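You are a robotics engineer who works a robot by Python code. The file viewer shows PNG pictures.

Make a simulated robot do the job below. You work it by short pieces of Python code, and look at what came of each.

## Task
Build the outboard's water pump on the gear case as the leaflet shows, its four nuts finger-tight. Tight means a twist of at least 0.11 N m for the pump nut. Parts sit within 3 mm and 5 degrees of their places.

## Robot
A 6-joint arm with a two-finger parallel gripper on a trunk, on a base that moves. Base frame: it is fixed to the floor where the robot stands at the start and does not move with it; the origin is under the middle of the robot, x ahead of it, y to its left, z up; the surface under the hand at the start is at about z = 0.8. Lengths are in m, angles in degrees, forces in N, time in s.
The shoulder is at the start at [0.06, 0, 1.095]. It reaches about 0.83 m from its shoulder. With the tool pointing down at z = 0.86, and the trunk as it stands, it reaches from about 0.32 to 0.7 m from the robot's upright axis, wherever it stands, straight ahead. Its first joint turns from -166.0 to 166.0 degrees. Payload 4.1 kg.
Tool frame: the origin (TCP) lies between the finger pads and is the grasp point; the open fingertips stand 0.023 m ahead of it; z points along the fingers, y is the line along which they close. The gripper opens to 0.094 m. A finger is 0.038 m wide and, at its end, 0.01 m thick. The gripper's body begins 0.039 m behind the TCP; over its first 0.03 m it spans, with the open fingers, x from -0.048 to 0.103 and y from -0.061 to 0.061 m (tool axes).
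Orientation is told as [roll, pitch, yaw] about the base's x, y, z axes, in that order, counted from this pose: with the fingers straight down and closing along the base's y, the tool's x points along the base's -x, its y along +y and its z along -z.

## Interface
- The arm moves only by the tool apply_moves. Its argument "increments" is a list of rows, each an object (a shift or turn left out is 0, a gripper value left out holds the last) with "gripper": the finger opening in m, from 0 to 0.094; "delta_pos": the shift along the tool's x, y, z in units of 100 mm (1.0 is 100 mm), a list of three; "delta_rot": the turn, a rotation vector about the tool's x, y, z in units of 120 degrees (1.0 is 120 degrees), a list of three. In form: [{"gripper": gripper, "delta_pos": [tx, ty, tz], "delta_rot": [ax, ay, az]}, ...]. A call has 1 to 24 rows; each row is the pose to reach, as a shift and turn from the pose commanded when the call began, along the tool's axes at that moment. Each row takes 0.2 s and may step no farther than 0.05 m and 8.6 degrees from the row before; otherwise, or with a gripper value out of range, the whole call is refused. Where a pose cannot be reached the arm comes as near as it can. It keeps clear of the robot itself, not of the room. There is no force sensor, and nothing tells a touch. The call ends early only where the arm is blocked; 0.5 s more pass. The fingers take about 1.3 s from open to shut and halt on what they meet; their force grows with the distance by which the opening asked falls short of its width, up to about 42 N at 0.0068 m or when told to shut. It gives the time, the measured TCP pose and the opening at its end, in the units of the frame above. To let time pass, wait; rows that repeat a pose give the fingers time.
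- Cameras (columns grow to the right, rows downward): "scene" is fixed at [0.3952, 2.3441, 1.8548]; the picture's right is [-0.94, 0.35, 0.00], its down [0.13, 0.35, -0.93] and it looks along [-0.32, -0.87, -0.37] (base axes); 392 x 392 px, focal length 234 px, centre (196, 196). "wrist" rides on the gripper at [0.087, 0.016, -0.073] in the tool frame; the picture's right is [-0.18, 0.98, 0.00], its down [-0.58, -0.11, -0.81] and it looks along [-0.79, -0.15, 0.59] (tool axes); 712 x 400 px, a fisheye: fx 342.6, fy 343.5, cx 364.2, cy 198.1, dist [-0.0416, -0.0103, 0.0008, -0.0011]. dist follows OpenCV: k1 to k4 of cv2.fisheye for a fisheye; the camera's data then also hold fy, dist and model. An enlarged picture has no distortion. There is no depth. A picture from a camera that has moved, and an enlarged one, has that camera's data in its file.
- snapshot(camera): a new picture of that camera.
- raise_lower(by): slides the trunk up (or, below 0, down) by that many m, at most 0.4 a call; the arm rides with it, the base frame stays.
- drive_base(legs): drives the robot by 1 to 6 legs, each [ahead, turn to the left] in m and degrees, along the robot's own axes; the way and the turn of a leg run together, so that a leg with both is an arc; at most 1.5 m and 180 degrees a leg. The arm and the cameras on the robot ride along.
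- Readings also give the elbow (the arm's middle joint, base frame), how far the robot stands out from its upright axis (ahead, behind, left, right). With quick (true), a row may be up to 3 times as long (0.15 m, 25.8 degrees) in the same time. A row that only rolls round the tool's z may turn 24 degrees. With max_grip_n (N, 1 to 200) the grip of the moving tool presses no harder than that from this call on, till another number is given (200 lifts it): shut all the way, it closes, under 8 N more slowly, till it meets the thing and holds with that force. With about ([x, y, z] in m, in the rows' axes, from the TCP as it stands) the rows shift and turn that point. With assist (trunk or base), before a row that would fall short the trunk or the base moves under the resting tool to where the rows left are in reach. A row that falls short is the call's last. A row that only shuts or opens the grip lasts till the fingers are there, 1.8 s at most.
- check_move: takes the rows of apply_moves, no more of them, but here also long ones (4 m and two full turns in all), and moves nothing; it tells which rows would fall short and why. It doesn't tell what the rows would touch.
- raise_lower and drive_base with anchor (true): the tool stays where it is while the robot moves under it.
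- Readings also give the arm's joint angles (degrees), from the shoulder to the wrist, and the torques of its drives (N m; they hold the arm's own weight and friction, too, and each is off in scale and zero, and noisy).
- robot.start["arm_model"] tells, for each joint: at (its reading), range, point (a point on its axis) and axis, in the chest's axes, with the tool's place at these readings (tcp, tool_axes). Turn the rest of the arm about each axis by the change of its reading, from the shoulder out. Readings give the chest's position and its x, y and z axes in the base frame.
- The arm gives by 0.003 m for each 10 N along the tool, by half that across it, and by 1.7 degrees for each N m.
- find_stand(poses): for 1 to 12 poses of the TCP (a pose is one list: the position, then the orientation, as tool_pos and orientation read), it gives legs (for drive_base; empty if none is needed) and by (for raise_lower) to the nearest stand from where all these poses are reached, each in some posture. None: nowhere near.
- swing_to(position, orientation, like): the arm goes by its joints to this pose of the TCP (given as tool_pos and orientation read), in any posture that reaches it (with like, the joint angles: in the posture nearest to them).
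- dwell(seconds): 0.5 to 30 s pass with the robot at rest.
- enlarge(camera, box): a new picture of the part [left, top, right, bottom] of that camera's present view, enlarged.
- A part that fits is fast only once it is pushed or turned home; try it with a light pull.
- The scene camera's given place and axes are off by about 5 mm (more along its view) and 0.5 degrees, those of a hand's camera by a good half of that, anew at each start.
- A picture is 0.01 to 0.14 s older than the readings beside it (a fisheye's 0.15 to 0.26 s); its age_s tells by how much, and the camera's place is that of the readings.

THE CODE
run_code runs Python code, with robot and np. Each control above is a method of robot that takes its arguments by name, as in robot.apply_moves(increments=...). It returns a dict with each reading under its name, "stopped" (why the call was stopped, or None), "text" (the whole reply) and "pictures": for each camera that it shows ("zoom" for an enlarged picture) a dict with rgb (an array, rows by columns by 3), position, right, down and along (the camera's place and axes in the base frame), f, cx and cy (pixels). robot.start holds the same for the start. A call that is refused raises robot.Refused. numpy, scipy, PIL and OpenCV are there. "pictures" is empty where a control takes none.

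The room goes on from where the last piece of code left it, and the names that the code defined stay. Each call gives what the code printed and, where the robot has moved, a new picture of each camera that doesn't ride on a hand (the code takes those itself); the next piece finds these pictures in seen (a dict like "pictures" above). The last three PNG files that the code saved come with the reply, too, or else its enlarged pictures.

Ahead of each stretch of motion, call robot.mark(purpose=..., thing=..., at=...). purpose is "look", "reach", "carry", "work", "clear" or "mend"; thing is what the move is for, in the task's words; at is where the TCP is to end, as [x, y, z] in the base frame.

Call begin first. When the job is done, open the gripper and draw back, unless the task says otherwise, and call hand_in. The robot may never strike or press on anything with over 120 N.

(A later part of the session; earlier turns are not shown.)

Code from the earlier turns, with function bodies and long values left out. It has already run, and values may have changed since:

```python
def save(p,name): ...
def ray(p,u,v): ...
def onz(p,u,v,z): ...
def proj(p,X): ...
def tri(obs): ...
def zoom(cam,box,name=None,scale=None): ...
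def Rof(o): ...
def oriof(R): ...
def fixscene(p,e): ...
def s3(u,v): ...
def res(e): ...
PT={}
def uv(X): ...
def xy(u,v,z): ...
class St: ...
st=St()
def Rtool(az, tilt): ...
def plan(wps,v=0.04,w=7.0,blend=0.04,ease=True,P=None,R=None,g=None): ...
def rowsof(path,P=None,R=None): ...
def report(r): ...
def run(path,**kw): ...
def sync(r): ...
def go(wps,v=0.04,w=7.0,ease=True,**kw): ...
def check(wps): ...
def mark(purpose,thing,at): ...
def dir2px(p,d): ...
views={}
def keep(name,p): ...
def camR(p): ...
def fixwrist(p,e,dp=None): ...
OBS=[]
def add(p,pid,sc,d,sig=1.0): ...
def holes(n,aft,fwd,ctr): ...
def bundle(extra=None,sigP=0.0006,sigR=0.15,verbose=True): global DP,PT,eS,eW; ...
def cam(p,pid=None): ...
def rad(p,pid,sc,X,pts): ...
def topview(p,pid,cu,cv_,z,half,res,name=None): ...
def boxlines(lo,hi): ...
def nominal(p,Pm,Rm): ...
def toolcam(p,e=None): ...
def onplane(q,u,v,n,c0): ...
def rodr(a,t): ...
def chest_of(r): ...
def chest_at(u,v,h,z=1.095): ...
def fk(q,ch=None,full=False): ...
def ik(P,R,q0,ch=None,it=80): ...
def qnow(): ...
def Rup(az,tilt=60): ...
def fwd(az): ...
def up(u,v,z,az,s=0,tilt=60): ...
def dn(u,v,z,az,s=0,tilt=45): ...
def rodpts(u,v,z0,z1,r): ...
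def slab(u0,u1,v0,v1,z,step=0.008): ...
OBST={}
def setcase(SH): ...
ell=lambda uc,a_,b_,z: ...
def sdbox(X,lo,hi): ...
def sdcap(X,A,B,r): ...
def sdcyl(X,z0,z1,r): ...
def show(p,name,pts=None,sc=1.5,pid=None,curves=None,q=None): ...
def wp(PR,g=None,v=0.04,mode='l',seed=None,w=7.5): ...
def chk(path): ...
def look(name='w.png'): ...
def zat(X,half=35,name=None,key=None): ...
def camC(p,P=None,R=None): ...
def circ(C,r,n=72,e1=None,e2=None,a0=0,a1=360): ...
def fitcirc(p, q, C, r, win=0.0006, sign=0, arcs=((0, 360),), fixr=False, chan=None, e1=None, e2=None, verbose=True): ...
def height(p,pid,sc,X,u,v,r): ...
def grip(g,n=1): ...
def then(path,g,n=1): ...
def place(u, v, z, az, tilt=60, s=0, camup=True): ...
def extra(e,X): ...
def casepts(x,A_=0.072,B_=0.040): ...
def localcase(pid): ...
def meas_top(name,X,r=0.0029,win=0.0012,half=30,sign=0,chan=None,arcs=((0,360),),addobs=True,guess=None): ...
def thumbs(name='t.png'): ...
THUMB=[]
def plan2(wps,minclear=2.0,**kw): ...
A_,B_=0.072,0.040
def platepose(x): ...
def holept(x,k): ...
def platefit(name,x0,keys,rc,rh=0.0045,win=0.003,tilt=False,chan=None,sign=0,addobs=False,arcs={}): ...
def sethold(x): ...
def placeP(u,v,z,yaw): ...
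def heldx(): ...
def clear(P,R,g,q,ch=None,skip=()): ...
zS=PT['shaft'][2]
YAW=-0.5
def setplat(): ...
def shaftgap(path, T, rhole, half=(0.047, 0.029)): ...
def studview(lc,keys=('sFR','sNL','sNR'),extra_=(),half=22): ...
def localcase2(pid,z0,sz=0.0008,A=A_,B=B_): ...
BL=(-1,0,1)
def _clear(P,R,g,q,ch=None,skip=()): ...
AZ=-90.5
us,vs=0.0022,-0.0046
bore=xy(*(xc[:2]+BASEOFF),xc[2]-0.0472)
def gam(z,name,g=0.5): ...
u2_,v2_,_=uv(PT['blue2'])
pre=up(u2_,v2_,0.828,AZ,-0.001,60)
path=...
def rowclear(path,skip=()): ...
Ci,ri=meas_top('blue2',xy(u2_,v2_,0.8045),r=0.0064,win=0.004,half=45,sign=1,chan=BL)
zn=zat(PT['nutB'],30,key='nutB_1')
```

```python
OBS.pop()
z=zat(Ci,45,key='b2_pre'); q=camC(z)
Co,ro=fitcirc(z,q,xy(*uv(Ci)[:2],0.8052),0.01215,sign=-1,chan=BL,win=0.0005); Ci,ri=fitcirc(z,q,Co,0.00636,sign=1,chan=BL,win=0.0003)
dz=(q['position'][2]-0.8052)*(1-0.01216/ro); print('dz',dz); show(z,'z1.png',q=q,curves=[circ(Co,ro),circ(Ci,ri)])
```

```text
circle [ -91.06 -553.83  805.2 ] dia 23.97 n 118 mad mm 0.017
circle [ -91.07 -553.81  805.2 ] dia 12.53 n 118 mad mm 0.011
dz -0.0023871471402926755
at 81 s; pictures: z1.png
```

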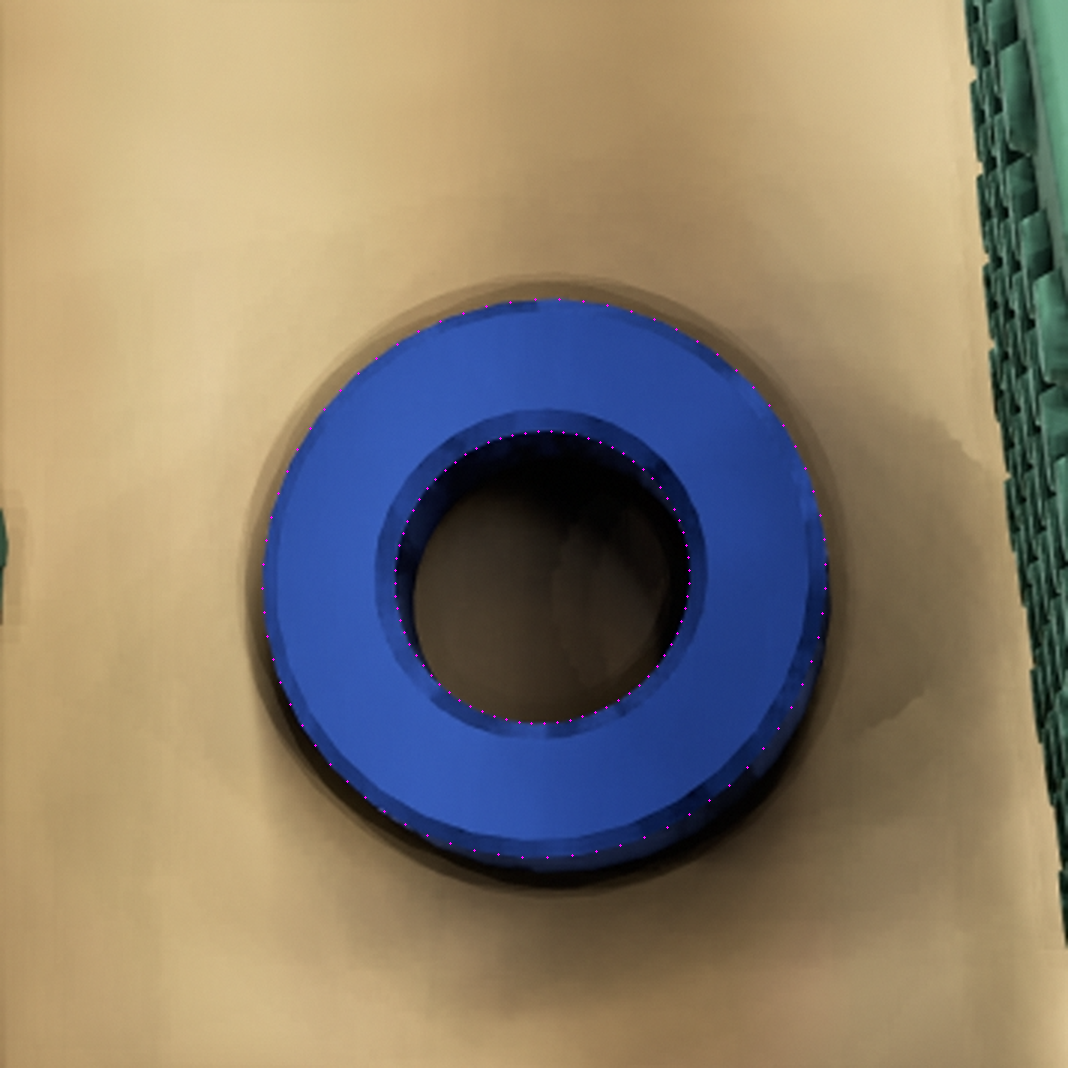

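```python
Ci,ri=fitcirc(z,q,onz(q,*proj(q,Ci),0.8035),0.0063,sign=1,chan=BL,win=0.0003)
u2_,v2_,_=uv(Ci); gp=up(u2_,v2_,0.7984,AZ,-0.0018,60)
path=plan2([wp(gp,0.034,v=0.014)],skip=('blue2',))
mark('reach','blue seal',gp[0]); r=run(then(path,0.0195)); look()
z=zat(Ci,42,key='b2_grip'); q=camC(z); C1,r1=fitcirc(z,q,Ci,ri,win=0.0012,sign=1,chan=BL); show(z,'z1.png',q=q,curves=[circ(C1,r1,36)])
zt=q['position'][2]-(q['position'][2]-C1[2])*0.00641/r1; C1=onz(q,*proj(q,C1),zt); r1=0.00641
st.hold=st.R.T@(C1-st.P); print(zt,st.hold*1000)
```

```text
circle [ -90.93 -554.13  803.5 ] dia 12.66 n 118 mad mm 0.011
4 rows; end q [  51.   57.  110. -117.   53.  -14.] range [  51.   53.  110. -117.   53.  -16.] [  51.   57.  112. -115.   53.  -14.]
  clear [('tip', 'bench', 0.6, 3), ('bump', 'bench', 6.5, 3), ('finger', 'nutB', 9.3, 3), ('tip', 'nutB', 12.1, 3), ('body', 'bench', 21.0, 3)]
t 83.2 uv [-0.092  -0.5442  0.8279] err mm [-1.1  1.3  1.5] deg [-0.28  0.1  -0.24] w 0.0228 stop None
  q [51.5, 56.9, 0.0, 109.7, -116.3, 53.5, -13.8] tq [-1.53, -16.98, 0.17, -3.43, -0.38, 0.35, 0.05] chest [0.0499, -0.0975, 1.096]
pid 31 cam-based tool minus cmd mm [-0.3  0.   1.4] deg [-0.21  0.14 -0.42]
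circle [ -91.02 -553.42  803.5 ] dia 13.68 n 97 mad mm 0.135
0.8121690504412324 [-9.1996  0.9224 12.4367]
at 83 s; pictures: scene, w.png, z1.png
```

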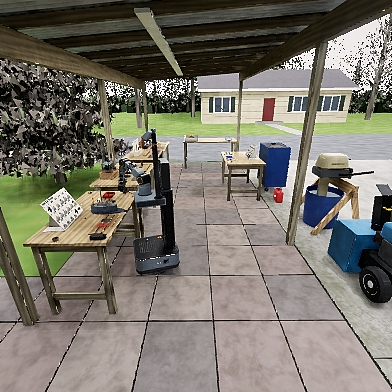

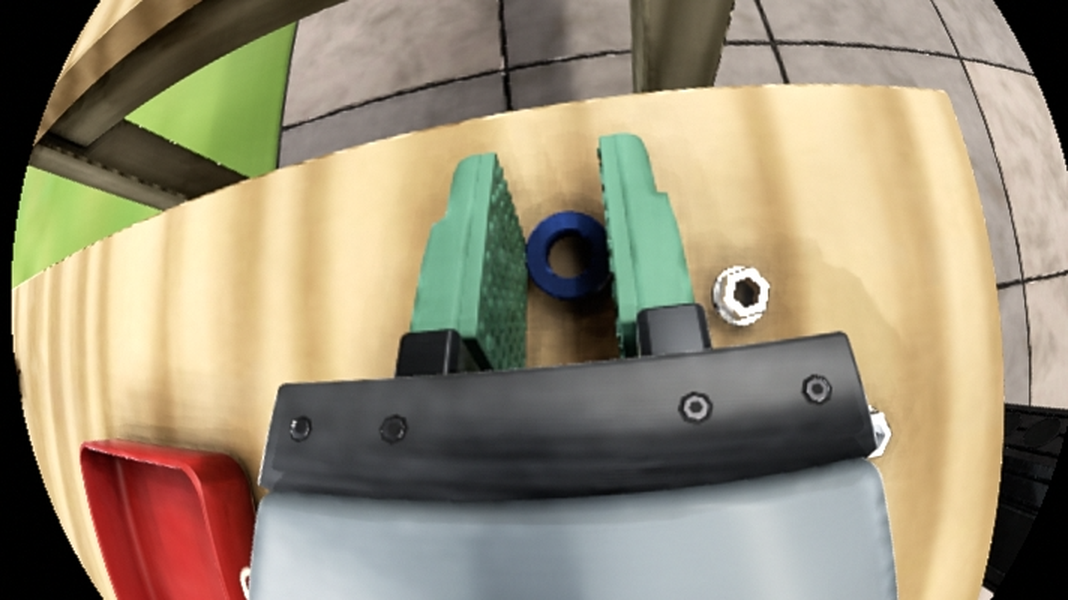

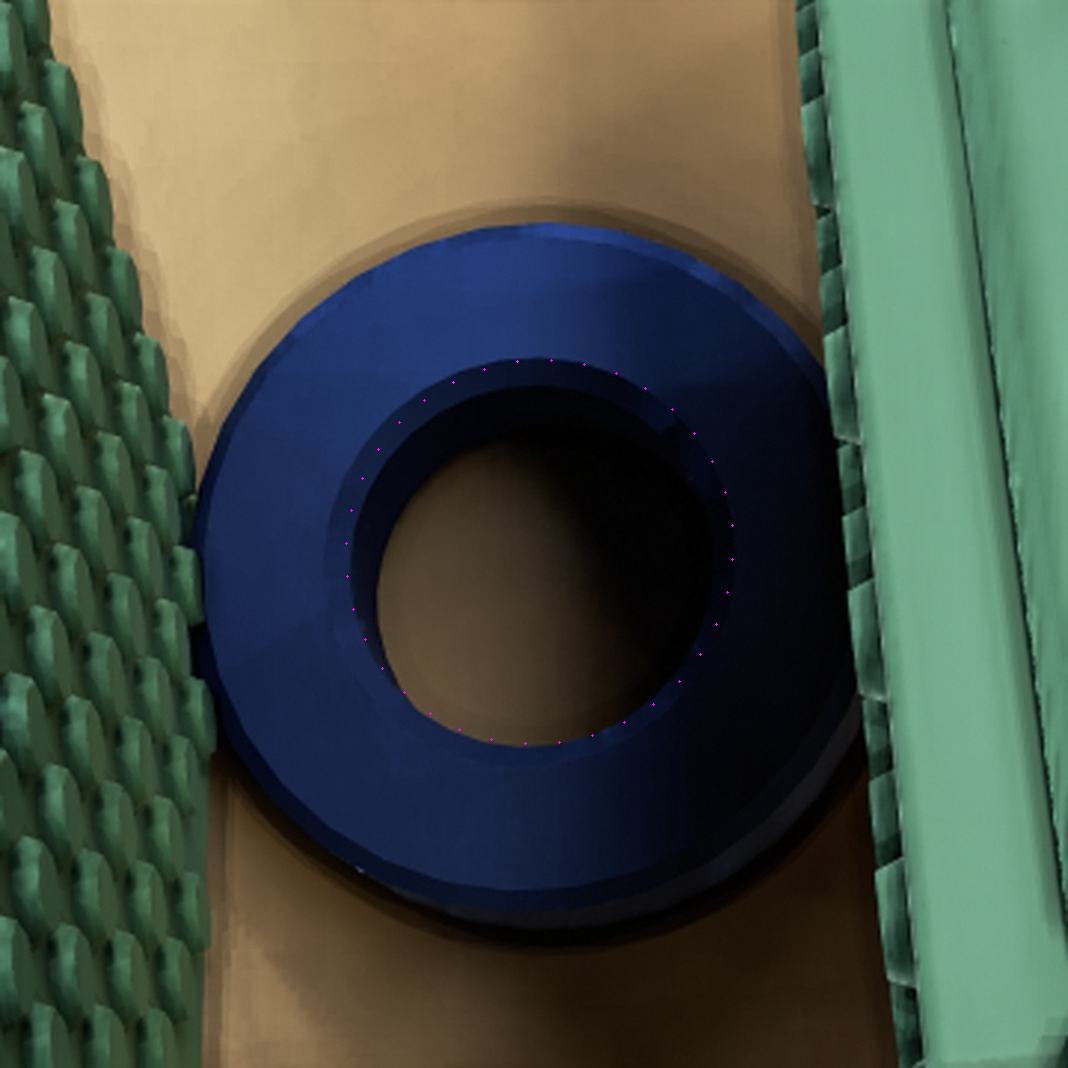

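```python
z=views['b2_grip']; q=camC(z); C1,r1=fitcirc(z,q,onz(q,532/1.5,566/1.5,0.8035),0.0064,win=0.0003,sign=1,chan=BL)
zt=q['position'][2]-(q['position'][2]-C1[2])*0.00641/r1; C1=onz(q,*proj(q,C1),zt); r1=0.00641
st.hold=st.R.T@(C1-st.P); print(zt,st.hold*1000)
del OBST['blue2']
tg=place(us,vs,zS+0.0065+0.004,AZ)
path=plan2([wp(place(u2_,v2_+0.005,0.86,AZ),v=0.03),wp(place(-0.075,-0.33,1.03,AZ),v=0.046),wp(place(-0.05,-0.16,1.10,AZ),v=0.046),wp(place(us-0.004,vs-0.002,1.098,AZ),v=0.04),wp(tg,v=0.014)]); chk(path); rowclear(path)
gap=shaftgap(path,0.0065,0.0063,(0.012,0.012)); print(gap); assert gap>3
```

```text
circle [ -90.69 -552.96  803.5 ] dia 12.84 n 111 mad mm 0.011
0.8037438783368305 [-15.8824  -0.1993  17.712 ]
20 rows; end q [-21.  37.  83. -44. 102. -44.] range [ -21.   12.   83. -116.   52.  -45.] [ 51.  56. 130. -44. 103. -14.]
  clear [('tip', 'shaft', 7.2, 19), ('tip', 'bench', 8.7, 0), ('bump', 'bench', 14.6, 0), ('finger', 'nutB', 19.5, 0), ('finger', 'shaft', 20.6, 19)]
every row is in reach
8:9tip-bench 21:30tip-bench 32:52tip-nutB 39:81tip-nutB 45:115wri-tube 45:127wri-tube 45:126bum-tube 45:130bum-tube 45:135wri-shaft 45:112wri-shaft 45:94wri-shaft 45:88wri-shaft 43:82bum-shaft 41:61bum-shaft 40:40bum-shaft 39:37bum-shaft 32:31tip-shaft 18:18tip-shaft 10:10tip-shaft 4:7tip-shaft
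4.0
at 83 s; pictures: scene
```

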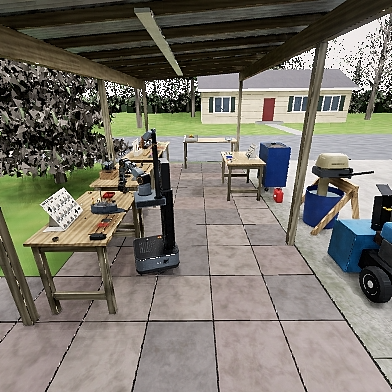

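```python
zn=zat(PT['nutB'],32,key='nutB_2'); gam(zn,'z2.png',1.0)
mark('carry','blue seal',tg[0]); r=run(path); look(None)
def tipcheck(rh,sign=0,chan=None,arcs=((0,360),)):
    Cs,rs=meas_top('shaft',xy(us,vs,zS-0.001),r=0.00446,win=0.002,half=40,arcs=arcs); THUMB.pop()
    z=views['tmp']; q=camC(z); Ch,rr=fitcirc(z,q,st.P+st.R@st.hold,rh,win=0.0003,sign=sign,chan=chan)
    show(z,'z1.png',q=q,curves=[circ(Cs,rs,36),circ(Ch,rr,36)]); print('shaft minus hole',((uv(Cs)-uv(Ch))*1000).round(2)); return Cs,Ch
Cs,Ch=tipcheck(r1)
```

```text
t 87.7 uv [0.0016 0.0046 1.097 ] err mm [-0.4  1.8  0.7] deg [ 0.11  0.01 -0.03] w 0.0228 stop None
  q [-21.1, 37.0, 0.0, 82.9, -44.0, 102.4, -44.1] tq [-0.06, -18.27, 0.0, -6.3, -0.71, 0.83, -0.03] chest [0.0502, -0.0976, 1.096]
pid 32 cam-based tool minus cmd mm [-1.4  1.   1.4] deg [ 0.08  0.12 -0.04]
shaft [   2.16   -4.49 1062.17] dia 8.91 moved [-0.04  0.11]
circle [   2.2    -4.7  1073.67] dia 12.83 n 89 mad mm 0.014
shaft minus hole [ -0.03   0.2  -11.5 ]
at 88 s; pictures: scene, z2.png, z1.png
```

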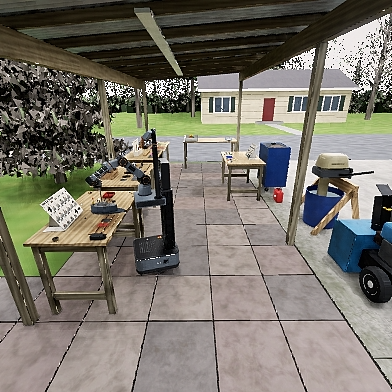

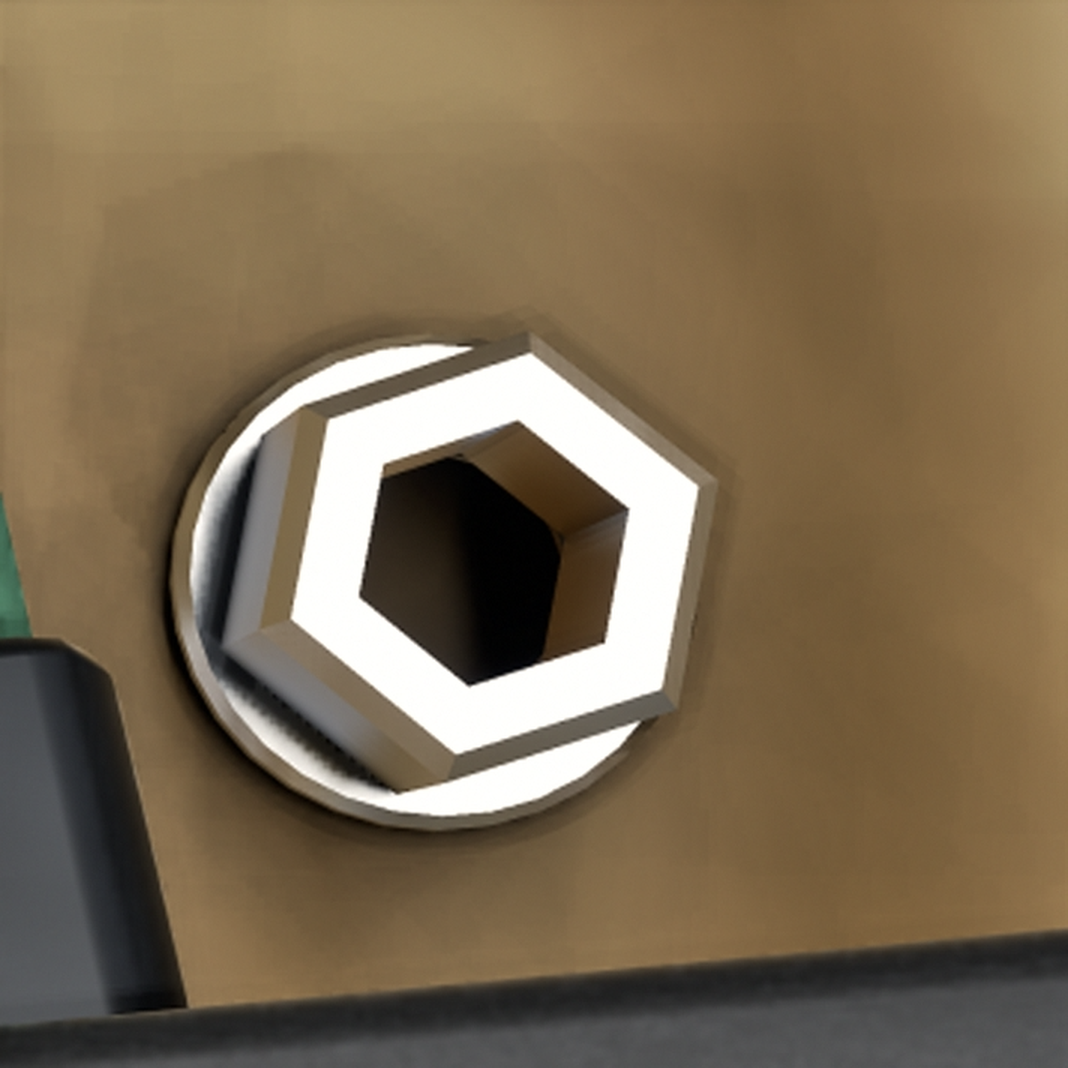

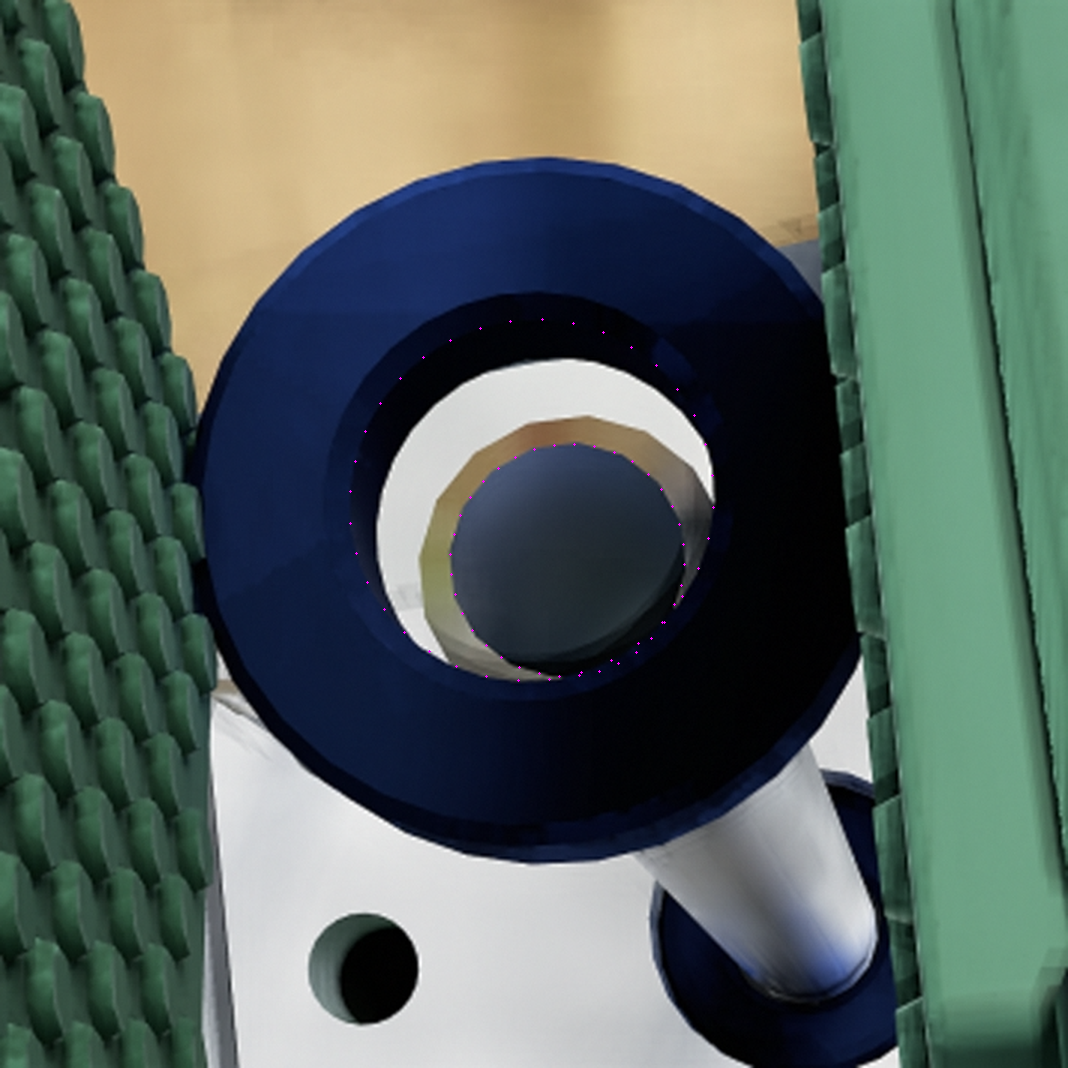

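```python
tg=place(0.0012,-0.0041,0.8966,AZ)
path=plan2([wp(place(us,vs+0.0002,zS-0.003,AZ),v=0.006),wp(place(0.0016,-0.0044,0.912,AZ),v=0.024),wp(tg,v=0.01)],minclear=1.0)
mark('carry','blue seal',tg[0]); r=run(then(path,0.029)); look()
z=zat(bore,48,key='b2_rel'); gam(z,'z1.png')
```

```text
12 rows; end q [-21.  56.  83. -43.  88. -31.] range [-21.  37.  83. -44.  88. -44.] [-21.  56.  85. -43. 102. -31.]
  clear [('tip', 'stack', 1.8, 11), ('tip', 'shaft', 3.1, 2), ('finger', 'shaft', 3.3, 4), ('camera', 'shaft', 5.8, 8), ('block', 'studs', 8.7, 11)]
t 90.7 uv [0.0002 0.0046 0.9197] err mm [-0.8  1.3  0.5] deg [ 0.02  0.05 -0.13] w 0.0291 stop None
  q [-21.2, 55.9, 0.0, 83.2, -42.7, 88.6, -30.8] tq [-0.27, -20.24, 0.14, -4.48, -0.49, 0.83, 0.01] chest [0.0503, -0.0976, 1.096]
pid 33 cam-based tool minus cmd mm [-0.9  1.3  1.4] deg [0.  0.1 0. ]
at 91 s; pictures: scene, w.png, z1.png
```

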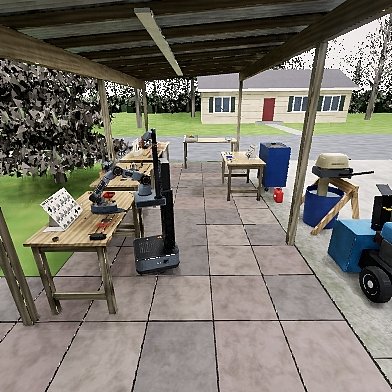

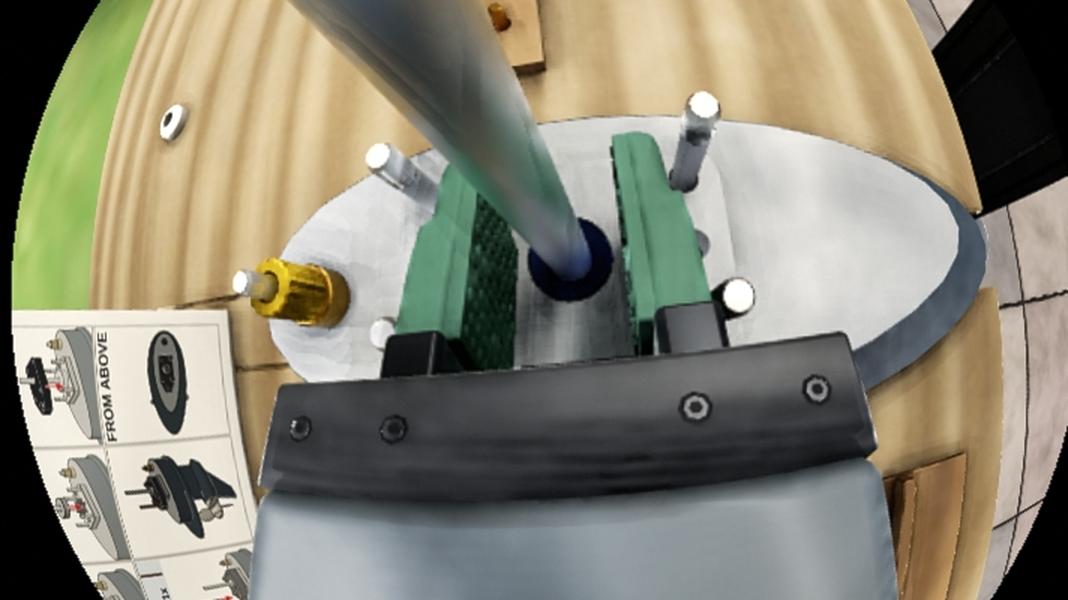

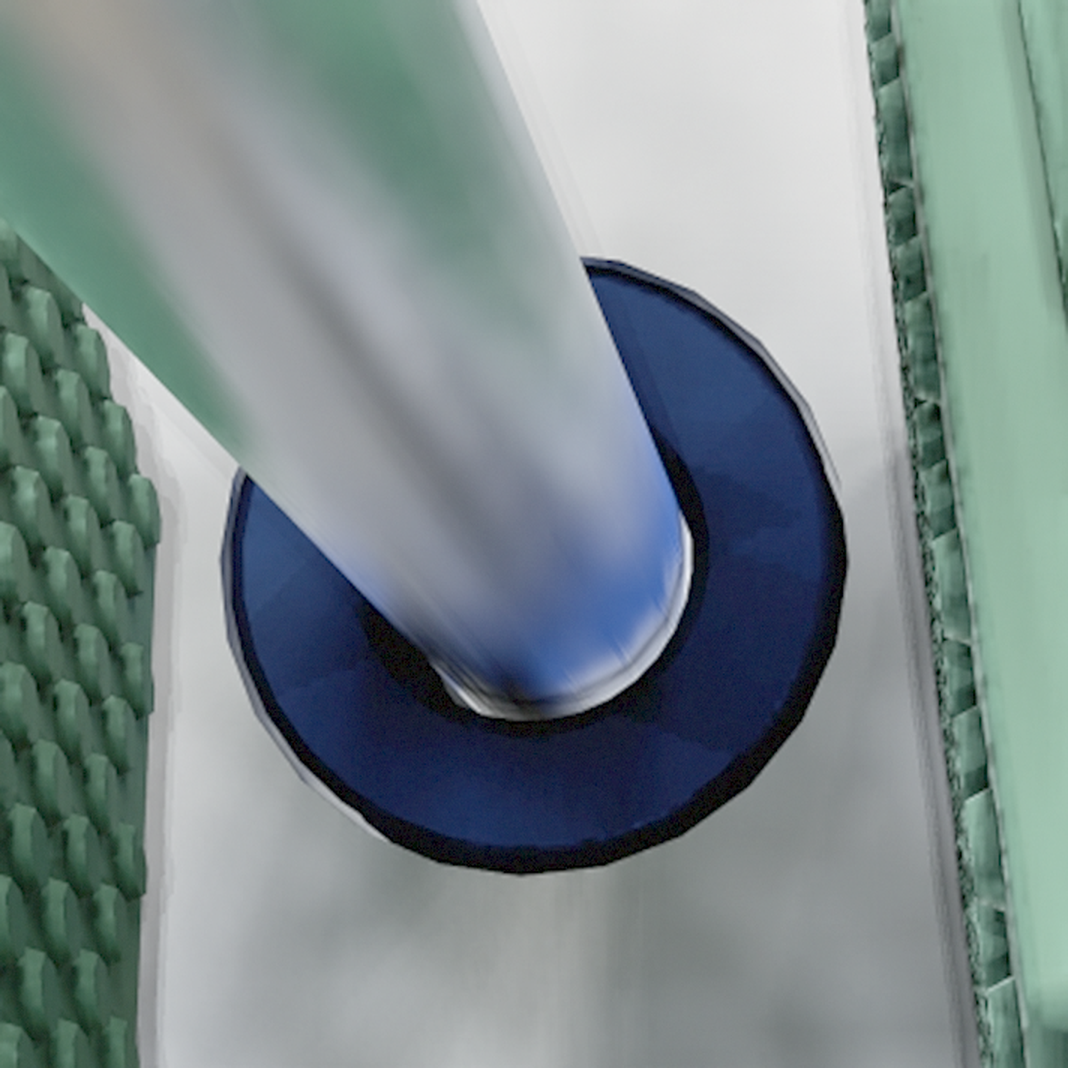

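```python
lc=casepts([0.0017,-0.0045,0.9362,YAW],A_,B_)
for k in ('sNR','sFR','sNL'): meas_top(k,lc[k],win=0.002)
xc=localcase2(st.pid,0.9362,sz=0.003)
z=views['b2_rel']; q=camC(z); Cb,rb=fitcirc(z,q,onz(q,535/1.5,565/1.5,xc[2]-0.0467),0.0124,win=0.0003,sign=1,arcs=((100,290),))
BASEOFF=uv(Cb)[:2]-xc[:2]; print('base offset',BASEOFF*1000); THUMB.clear()
for n in ('dow1','dow2'):
    u,v,_=uv(PT[n]); OBST[n]=rodpts(u,v,0.81,0.8265,0.004)
u,v,_=uv(PT['tube']); OBST['tube']=rodpts(u,v,0.81,0.909,0.005); OBST['holder']=slab(0.009,0.051,-0.293,-0.122,0.810)
ud,vd,zd_=uv(PT['dow2']); pre=up(ud,vd,0.850,-38,-0.001,60)
path=plan2([wp(up(0.0015,-0.003,0.899,AZ),0.029,v=0.012),wp(up(0.0015,0.04,0.945,AZ),v=0.03),wp(up(-0.035,0.05,0.975,-85),0.02),wp(up(-0.08,0.01,0.975,-65)),wp(up(-0.055,-0.09,0.955,-45),mode='j'),wp(up(ud-0.005,vd,0.885,-38),mode='j'),wp(pre,v=0.02)],minclear=1.5); chk(path); rowclear(path)
```

```text
sNR [-34.84 -24.9  936.2 ] dia 6.0 moved [-0.37 -0.71]
sFR [ 38.06 -25.46 936.2 ] dia 6.0 moved [ 0.53 -0.65]
sNL [-34.53  15.59 936.2 ] dia 5.98 moved [-0.41 -0.22]
local case [  1.59  -4.59 937.4 ] -0.44 res [ 0.  -0.1  0.1 -0.  -0.1  0.1  0.3  0.4]
circle [  1.63  -4.   890.7 ] dia 24.73 n 51 mad mm 0.022
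base offset [0.0402 0.5807]
17 rows; end q [  -3.   45.  126. -117.   55.  -10.] range [ -33.   25.   79. -117.   55.  -35.] [ -3.  56. 134. -41.  96. -10.]
  clear [('finger', 'studs', 4.2, 1), ('tip', 'stack', 4.5, 0), ('block', 'studs', 7.3, 0), ('tip', 'studs', 7.3, 2), ('camera', 'shaft', 8.0, 0)]
every row is in reach
4:4fin-studs 15:4fin-studs 26:7tip-studs 29:16tip-shaft 28:25tip-shaft 25:31tip-shaft 23:38tip-shaft 22:39tip-studs 31:34tip-studs 36:34tip-studs 32:39bod-shaft 34:23bod-studs 39:19bod-studs 33:22wri-studs 24:19wri-studs 14:15wri-studs 5:14wri-studs
at 91 s; pictures: scene, 262_zoom.png, 263_zoom.png, 264_zoom.png
```

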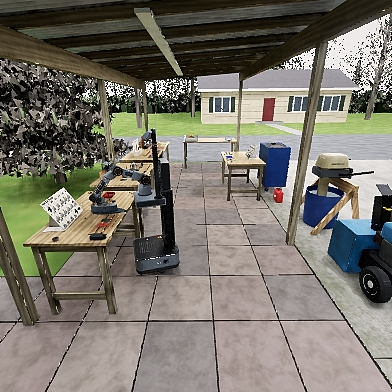

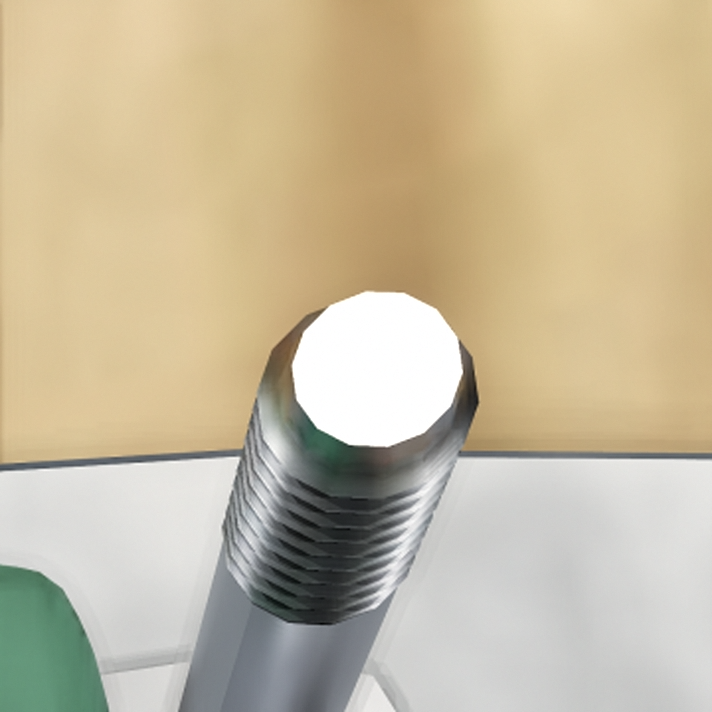

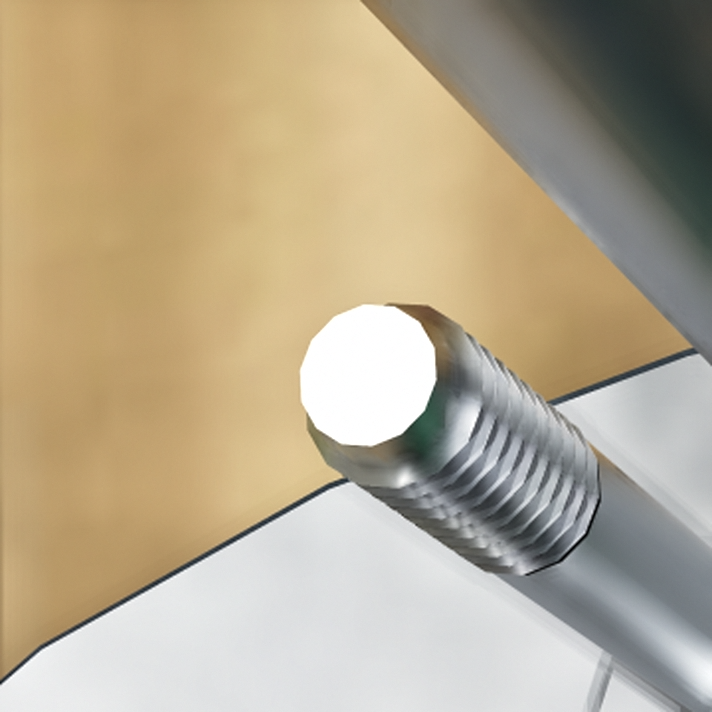

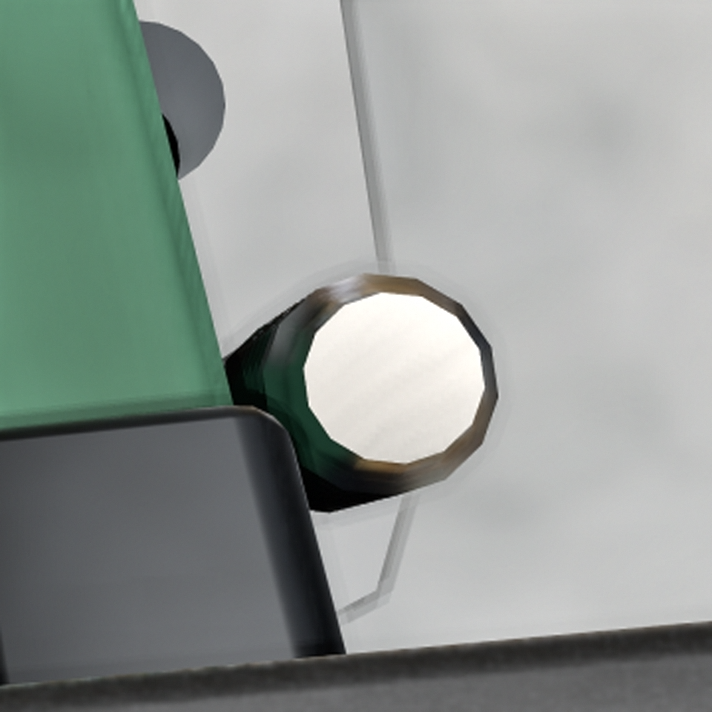

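```python
AD=-24; pre=up(ud,vd,0.850,AD,-0.001,60)
path=plan2([wp(up(0.0015,-0.003,0.899,AZ),0.029,v=0.012),wp(up(0.0015,0.04,0.945,AZ),v=0.03),wp(up(-0.035,0.05,0.975,-85),0.02),wp(up(-0.08,0.01,0.975,-62)),wp(up(-0.055,-0.10,0.96,-35),mode='j'),wp(up(ud-0.005,vd,0.89,AD),mode='j'),wp(pre,v=0.02)],minclear=1.5); rowclear(path)
gp=up(ud,vd,0.8215,AD,-0.001,60); print(clear(*gp,0.02,ik(*gp,st.qend)[0])[:5])
mark('reach','dowel',pre[0]); r=run(path); look()
z=zat(PT['dow2'],30,key='d2_pre'); show(z,'z1.png',['dow2'],q=camC(z))
```

```text
18 rows; end q [   2.   43.  132. -139.   56.   -4.] range [ -33.   20.   78. -139.   53.  -35.] [  2.  56. 141. -41.  96.  -4.]
  clear [('finger', 'studs', 4.2, 1), ('tip', 'stack', 4.8, 0), ('tip', 'studs', 7.2, 2), ('block', 'studs', 7.6, 0), ('camera', 'shaft', 8.2, 0)]
4:4fin-studs 16:4fin-studs 27:7tip-studs 30:19tip-shaft 28:27tip-shaft 23:32tip-shaft 21:38tip-shaft 20:39tip-shaft 29:37tip-shaft 34:35bod-shaft 28:44bod-shaft 25:48bod-studs 32:34bod-studs 37:34bod-studs 32:40bod-studs 24:40bod-case 15:29tip-dow2 6:23tip-dow2
[(6.0, 'tip', 'dow2'), (18.0, 'finger', 'dow2'), (20.8, 'body', 'case'), (23.7, 'tip', 'bench'), (23.9, 'wrist', 'case')]
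t 94.8 uv [ 0.0202 -0.1504  0.8788] err mm [-1.2 -0.3  0.8] deg [ 0.04 -0.03 -0.05] w 0.0201 stop None
  q [1.7, 42.8, 0.0, 132.3, -138.9, 56.2, -3.7] tq [-0.98, -15.42, 0.11, -1.9, 0.04, 1.12, 0.04] chest [0.0503, -0.0977, 1.096]
pid 34 cam-based tool minus cmd mm [-1.  -0.4  1. ] deg [ 0.1  -0.   -0.07]
{'dow2': (547, 552)}
at 95 s; pictures: scene, w.png, z1.png
```

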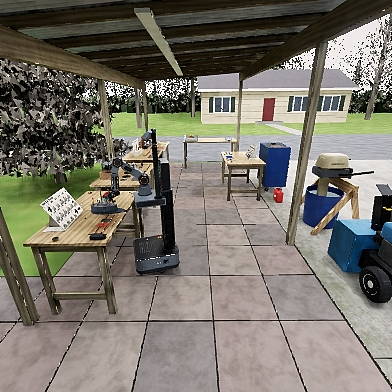

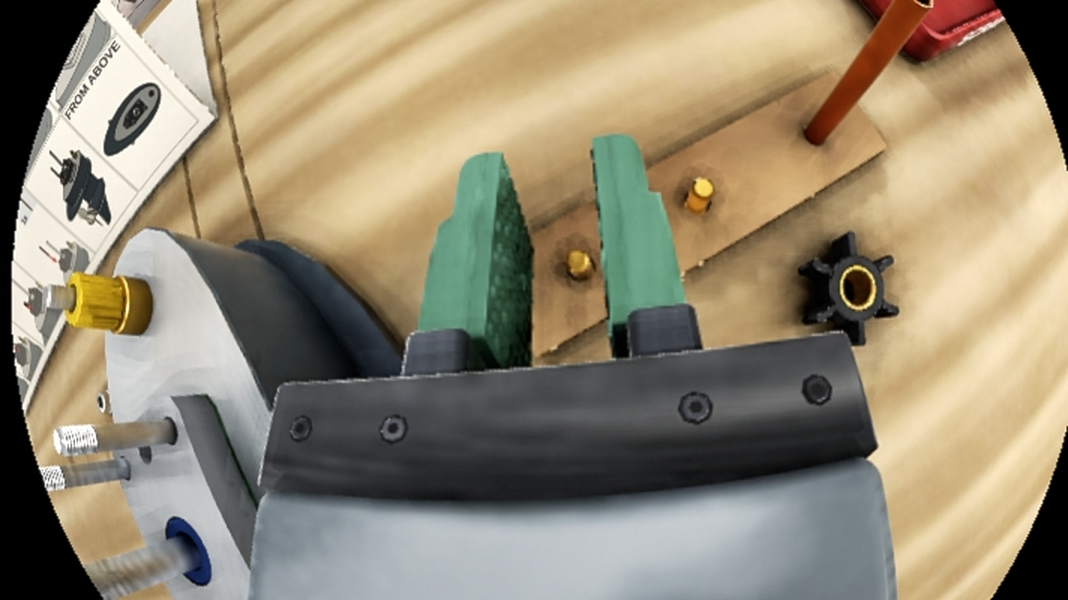

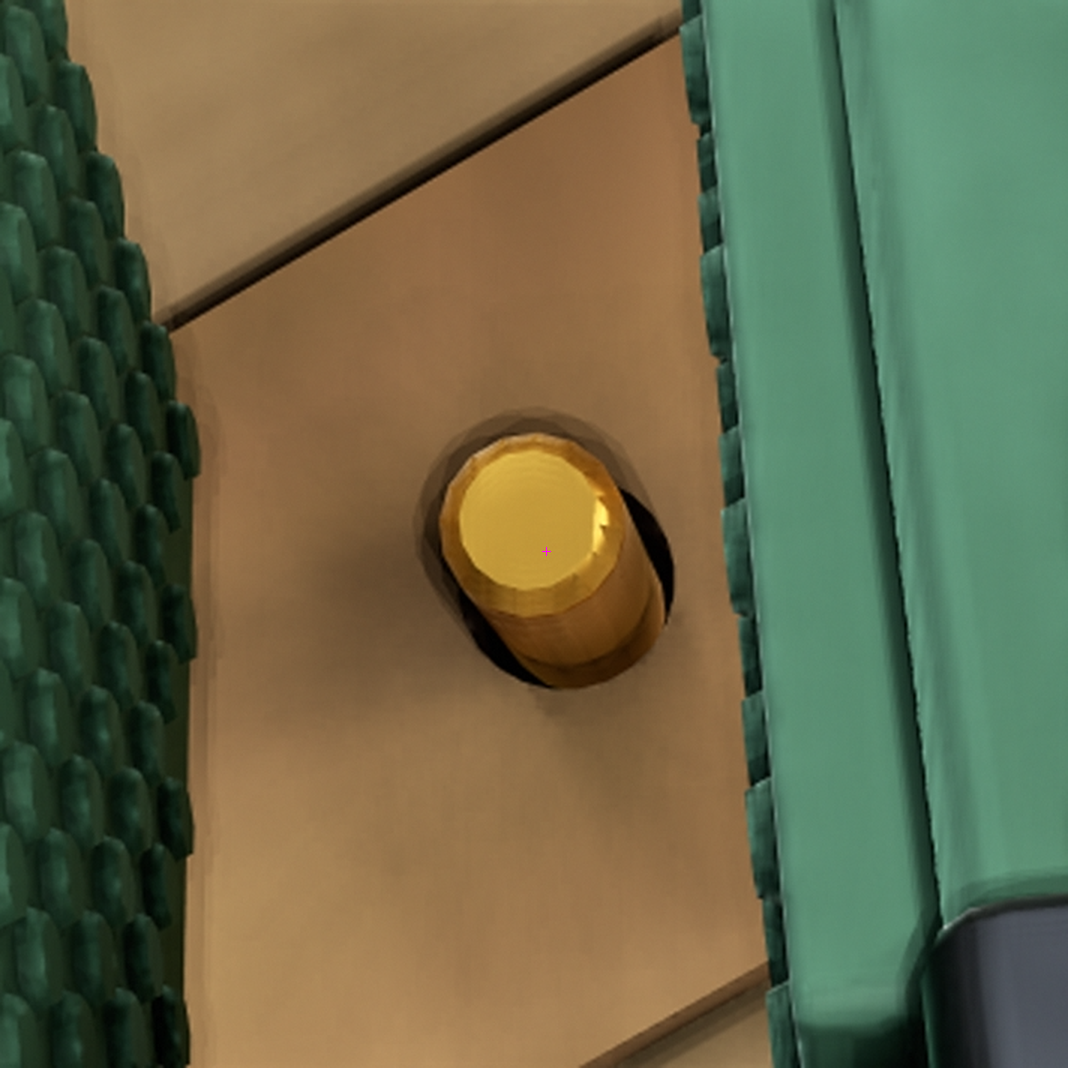

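```python
def rescale(q,C,r,rtrue):
    zt=q['position'][2]-(q['position'][2]-C[2])*rtrue/r; return onz(q,*proj(q,C),zt)
z=views['d2_pre']; q=camC(z); C,r_=fitcirc(z,q,onz(q,530/1.5,517/1.5,0.826),0.003,win=0.0003,sign=-1); add(z,z['pid'],1,{'dow2':proj(q,C)},1.0)
C=rescale(q,C,r_,0.00296); print(uv(C)*1000)
C1,r1=meas_top('dow1',xy(*uv(PT['dow1'])[:2],0.826)+(C-PT['dow2'])*[1,1,0],r=0.00296,win=0.002,sign=-1)
zi=zat(PT['imp'],55,key='imp_1'); show(zi,'z2.png',['imp'],q=camC(zi)); THUMB.clear()
ud,vd,zd_=uv(C); zd_=np.clip(zd_,0.8245,0.827)
gp=up(ud,vd,zd_-0.0065,AD,-0.001,60)
path=plan2([wp(gp,0.018,v=0.014)],skip=('dow2',))
mark('reach','dowel',gp[0]); r=run(then(path,0.003)); look()
z=zat(C,25,key='d2_grip'); q=camC(z); show(z,'z1.png',q=q,curves=[circ(C,0.00296,24)])
```

```text
circle [  31.7  -153.98  826.  ] dia 5.96 n 99 mad mm 0.02
[  31.4683 -153.9787  827.1369]
dow1 [  31.23 -203.96  826.  ] dia 6.06 moved [ 0.09 -0.3 ]
{'imp': (460, 548)}
4 rows; end q [   2.   49.  129. -140.   59.   -1.] range [   2.   44.  129. -140.   57.   -3.] [   2.   49.  132. -139.   59.   -1.]
  clear [('tip', 'holder', 10.5, 3), ('body', 'case', 20.2, 2), ('finger', 'holder', 21.5, 3), ('tip', 'bench', 22.7, 3), ('wrist', 'case', 22.8, 3)]
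t 96.8 uv [ 0.021  -0.1486  0.8484] err mm [-1.8  1.5 -0.1] deg [ 0.    0.   -0.04] w 0.0068 stop None
  q [1.6, 48.9, 0.0, 129.4, -140.2, 58.6, -1.3] tq [-0.5, -15.73, 0.18, -1.97, -0.02, 1.09, -0.02] chest [0.0503, -0.0977, 1.096]
pid 35 cam-based tool minus cmd mm [-1.8  1.1  1.1] deg [ 0.02  0.04 -0.08]
at 97 s; pictures: scene, z2.png, w.png, z1.png
```

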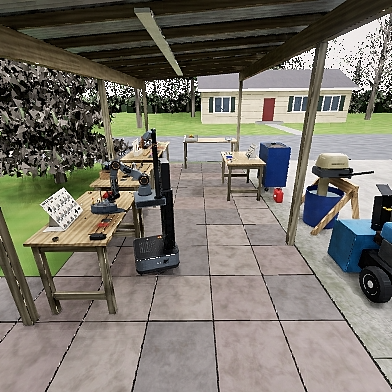

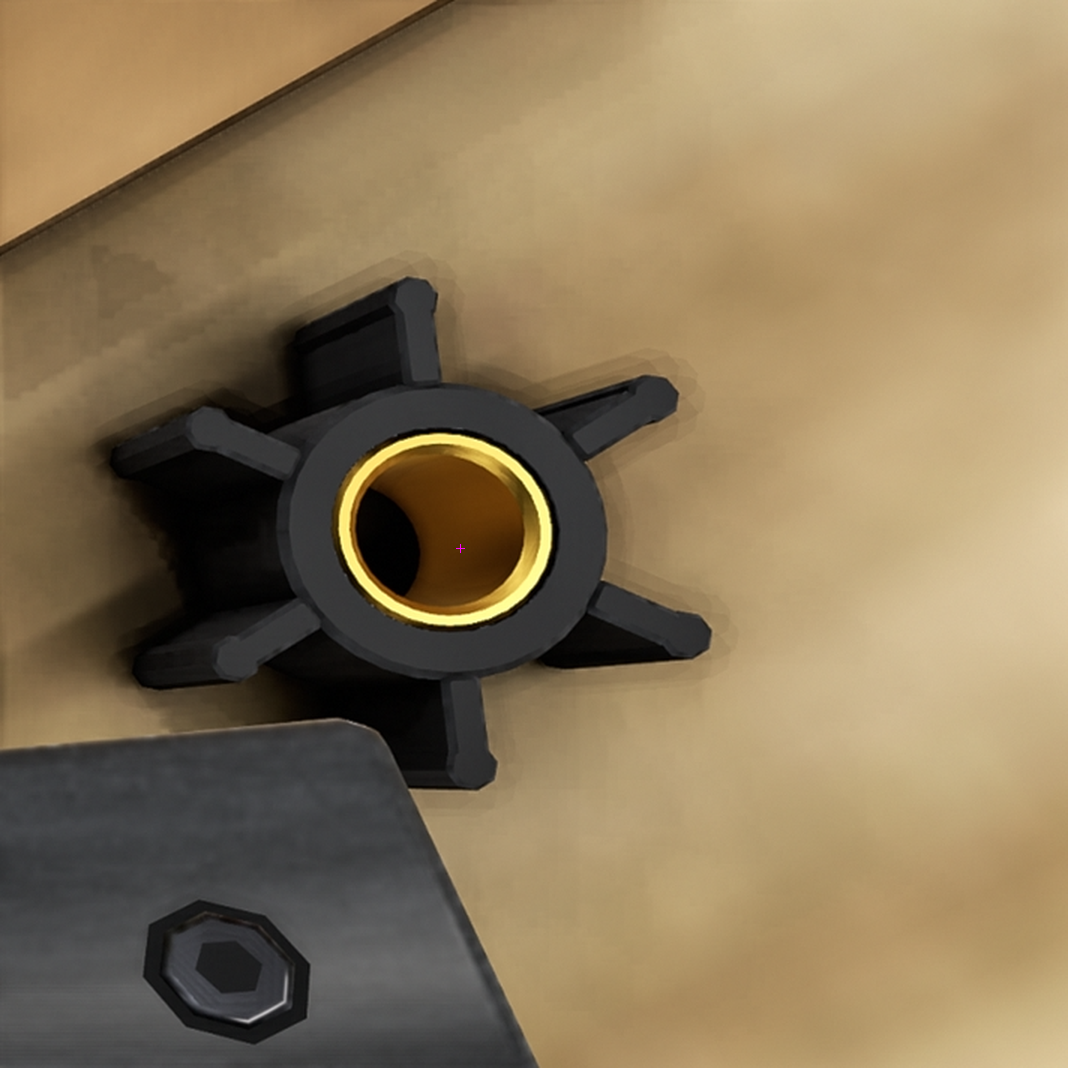

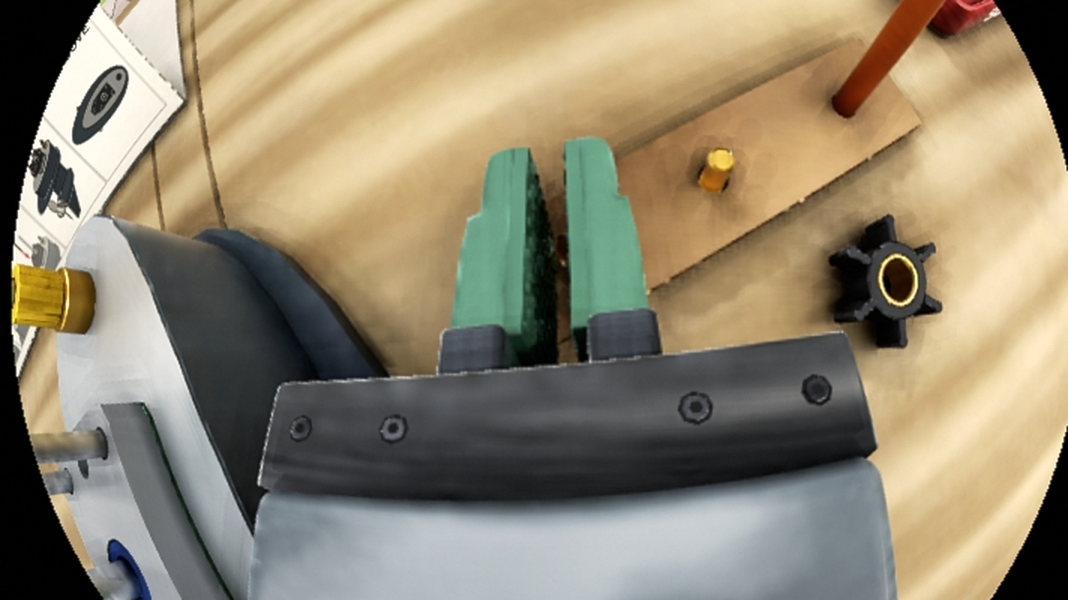

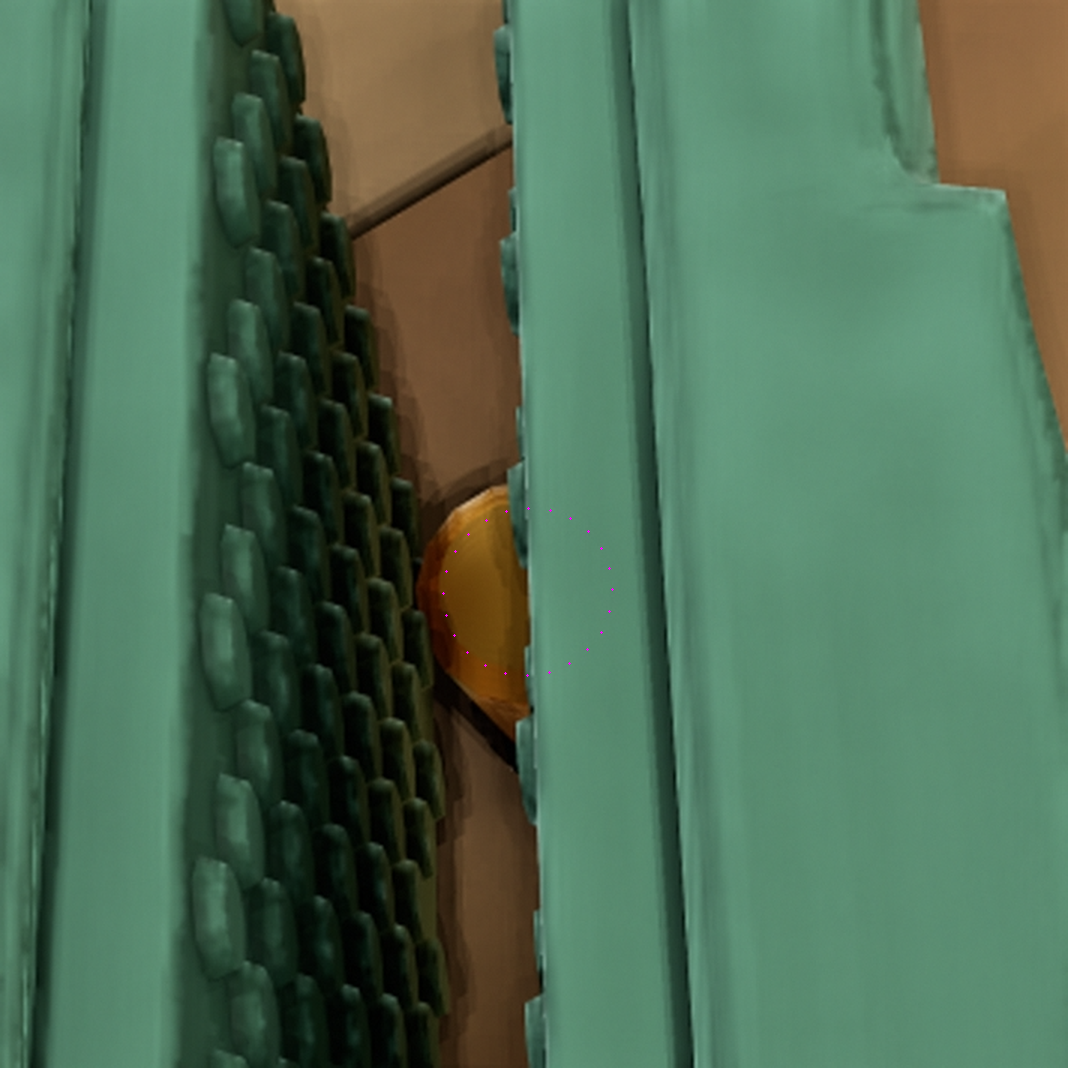

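```python
z=views['d2_grip']; q=camC(z); C1,r1=fitcirc(z,q,C,0.00296,win=0.0004,sign=-1,arcs=((-10,130),),fixr=True)
st.hold=st.R.T@(C1-st.P); st.hold[1]=0.0; print(st.hold*1000); del OBST['dow2']; LD=0.028
st.box=((-.004,-.004,-LD),(.004,.004,0)); st.holdR=st.R.T; st.boxskip=('holder',)
uc,vc=0.0020,-0.0040; hA=uv(xy(uc,vc,0)-0.036*fwd(YAW))[:2]+BASEOFF
tg=place(*hA,0.8905+LD+0.004,YAW)
path=plan2([wp(place(ud,vd,0.86,AD),v=0.016),wp(place(-0.02,-0.11,0.965,-16),mode='j',v=0.035),wp(place(-0.045,-0.04,0.99,-5),v=0.03),wp(place(hA[0]-0.002,hA[1],0.98,YAW),v=0.025),wp(place(*hA,0.955,YAW),v=0.018),wp(tg,v=0.014)],minclear=0); rowclear(path)
```

```text
circle [  31.84 -153.98  827.14] dia 5.92 n 34 mad mm 0.038
[-13.5807   0.      19.1128]
IK miss 0.0018 [ -11.   14.  147. -130.   46.  -16.]
IK miss 0.0047 [ -12.   13.  147. -130.   46.  -17.]
IK miss 0.0068 [ -14.   12.  147. -129.   45.  -18.]
IK miss 0.0081 [ -16.   11.  147. -128.   45.  -19.]
IK miss 0.0087 [ -18.   10.  147. -128.   44.  -20.]
  follow miss row 7 0.0035 [ -12.   13.  147. -130.   46.  -17.]
  follow miss row 8 0.006 [ -16.   11.  147. -129.   45.  -19.]
16 rows; end q [ -21.   27.  142. -137.   52.   -8.] range [ -21.   11.  129. -140.   44.  -20.] [   2.   48.  147. -129.   58.   -2.]
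  clear [('tip', 'studs', 3.8, 13), ('part', 'stack', 4.5, 15), ('finger', 'studs', 7.8, 15), ('part', 'studs', 9.7, 12), ('tip', 'shaft', 10.7, 11)]
4:15tip-holde 11:21bod-case 19:29bod-case 27:38bod-studs 33:34bod-studs 33:38bod-studs 30:52bod-studs 28:49par-studs 28:28par-studs 24:18par-studs 19:12par-studs 16:10par-studs 15:7tip-studs 14:4tip-studs 9:4tip-studs 4:4tip-studs
at 97 s; pictures: none, as the robot has not moved
```

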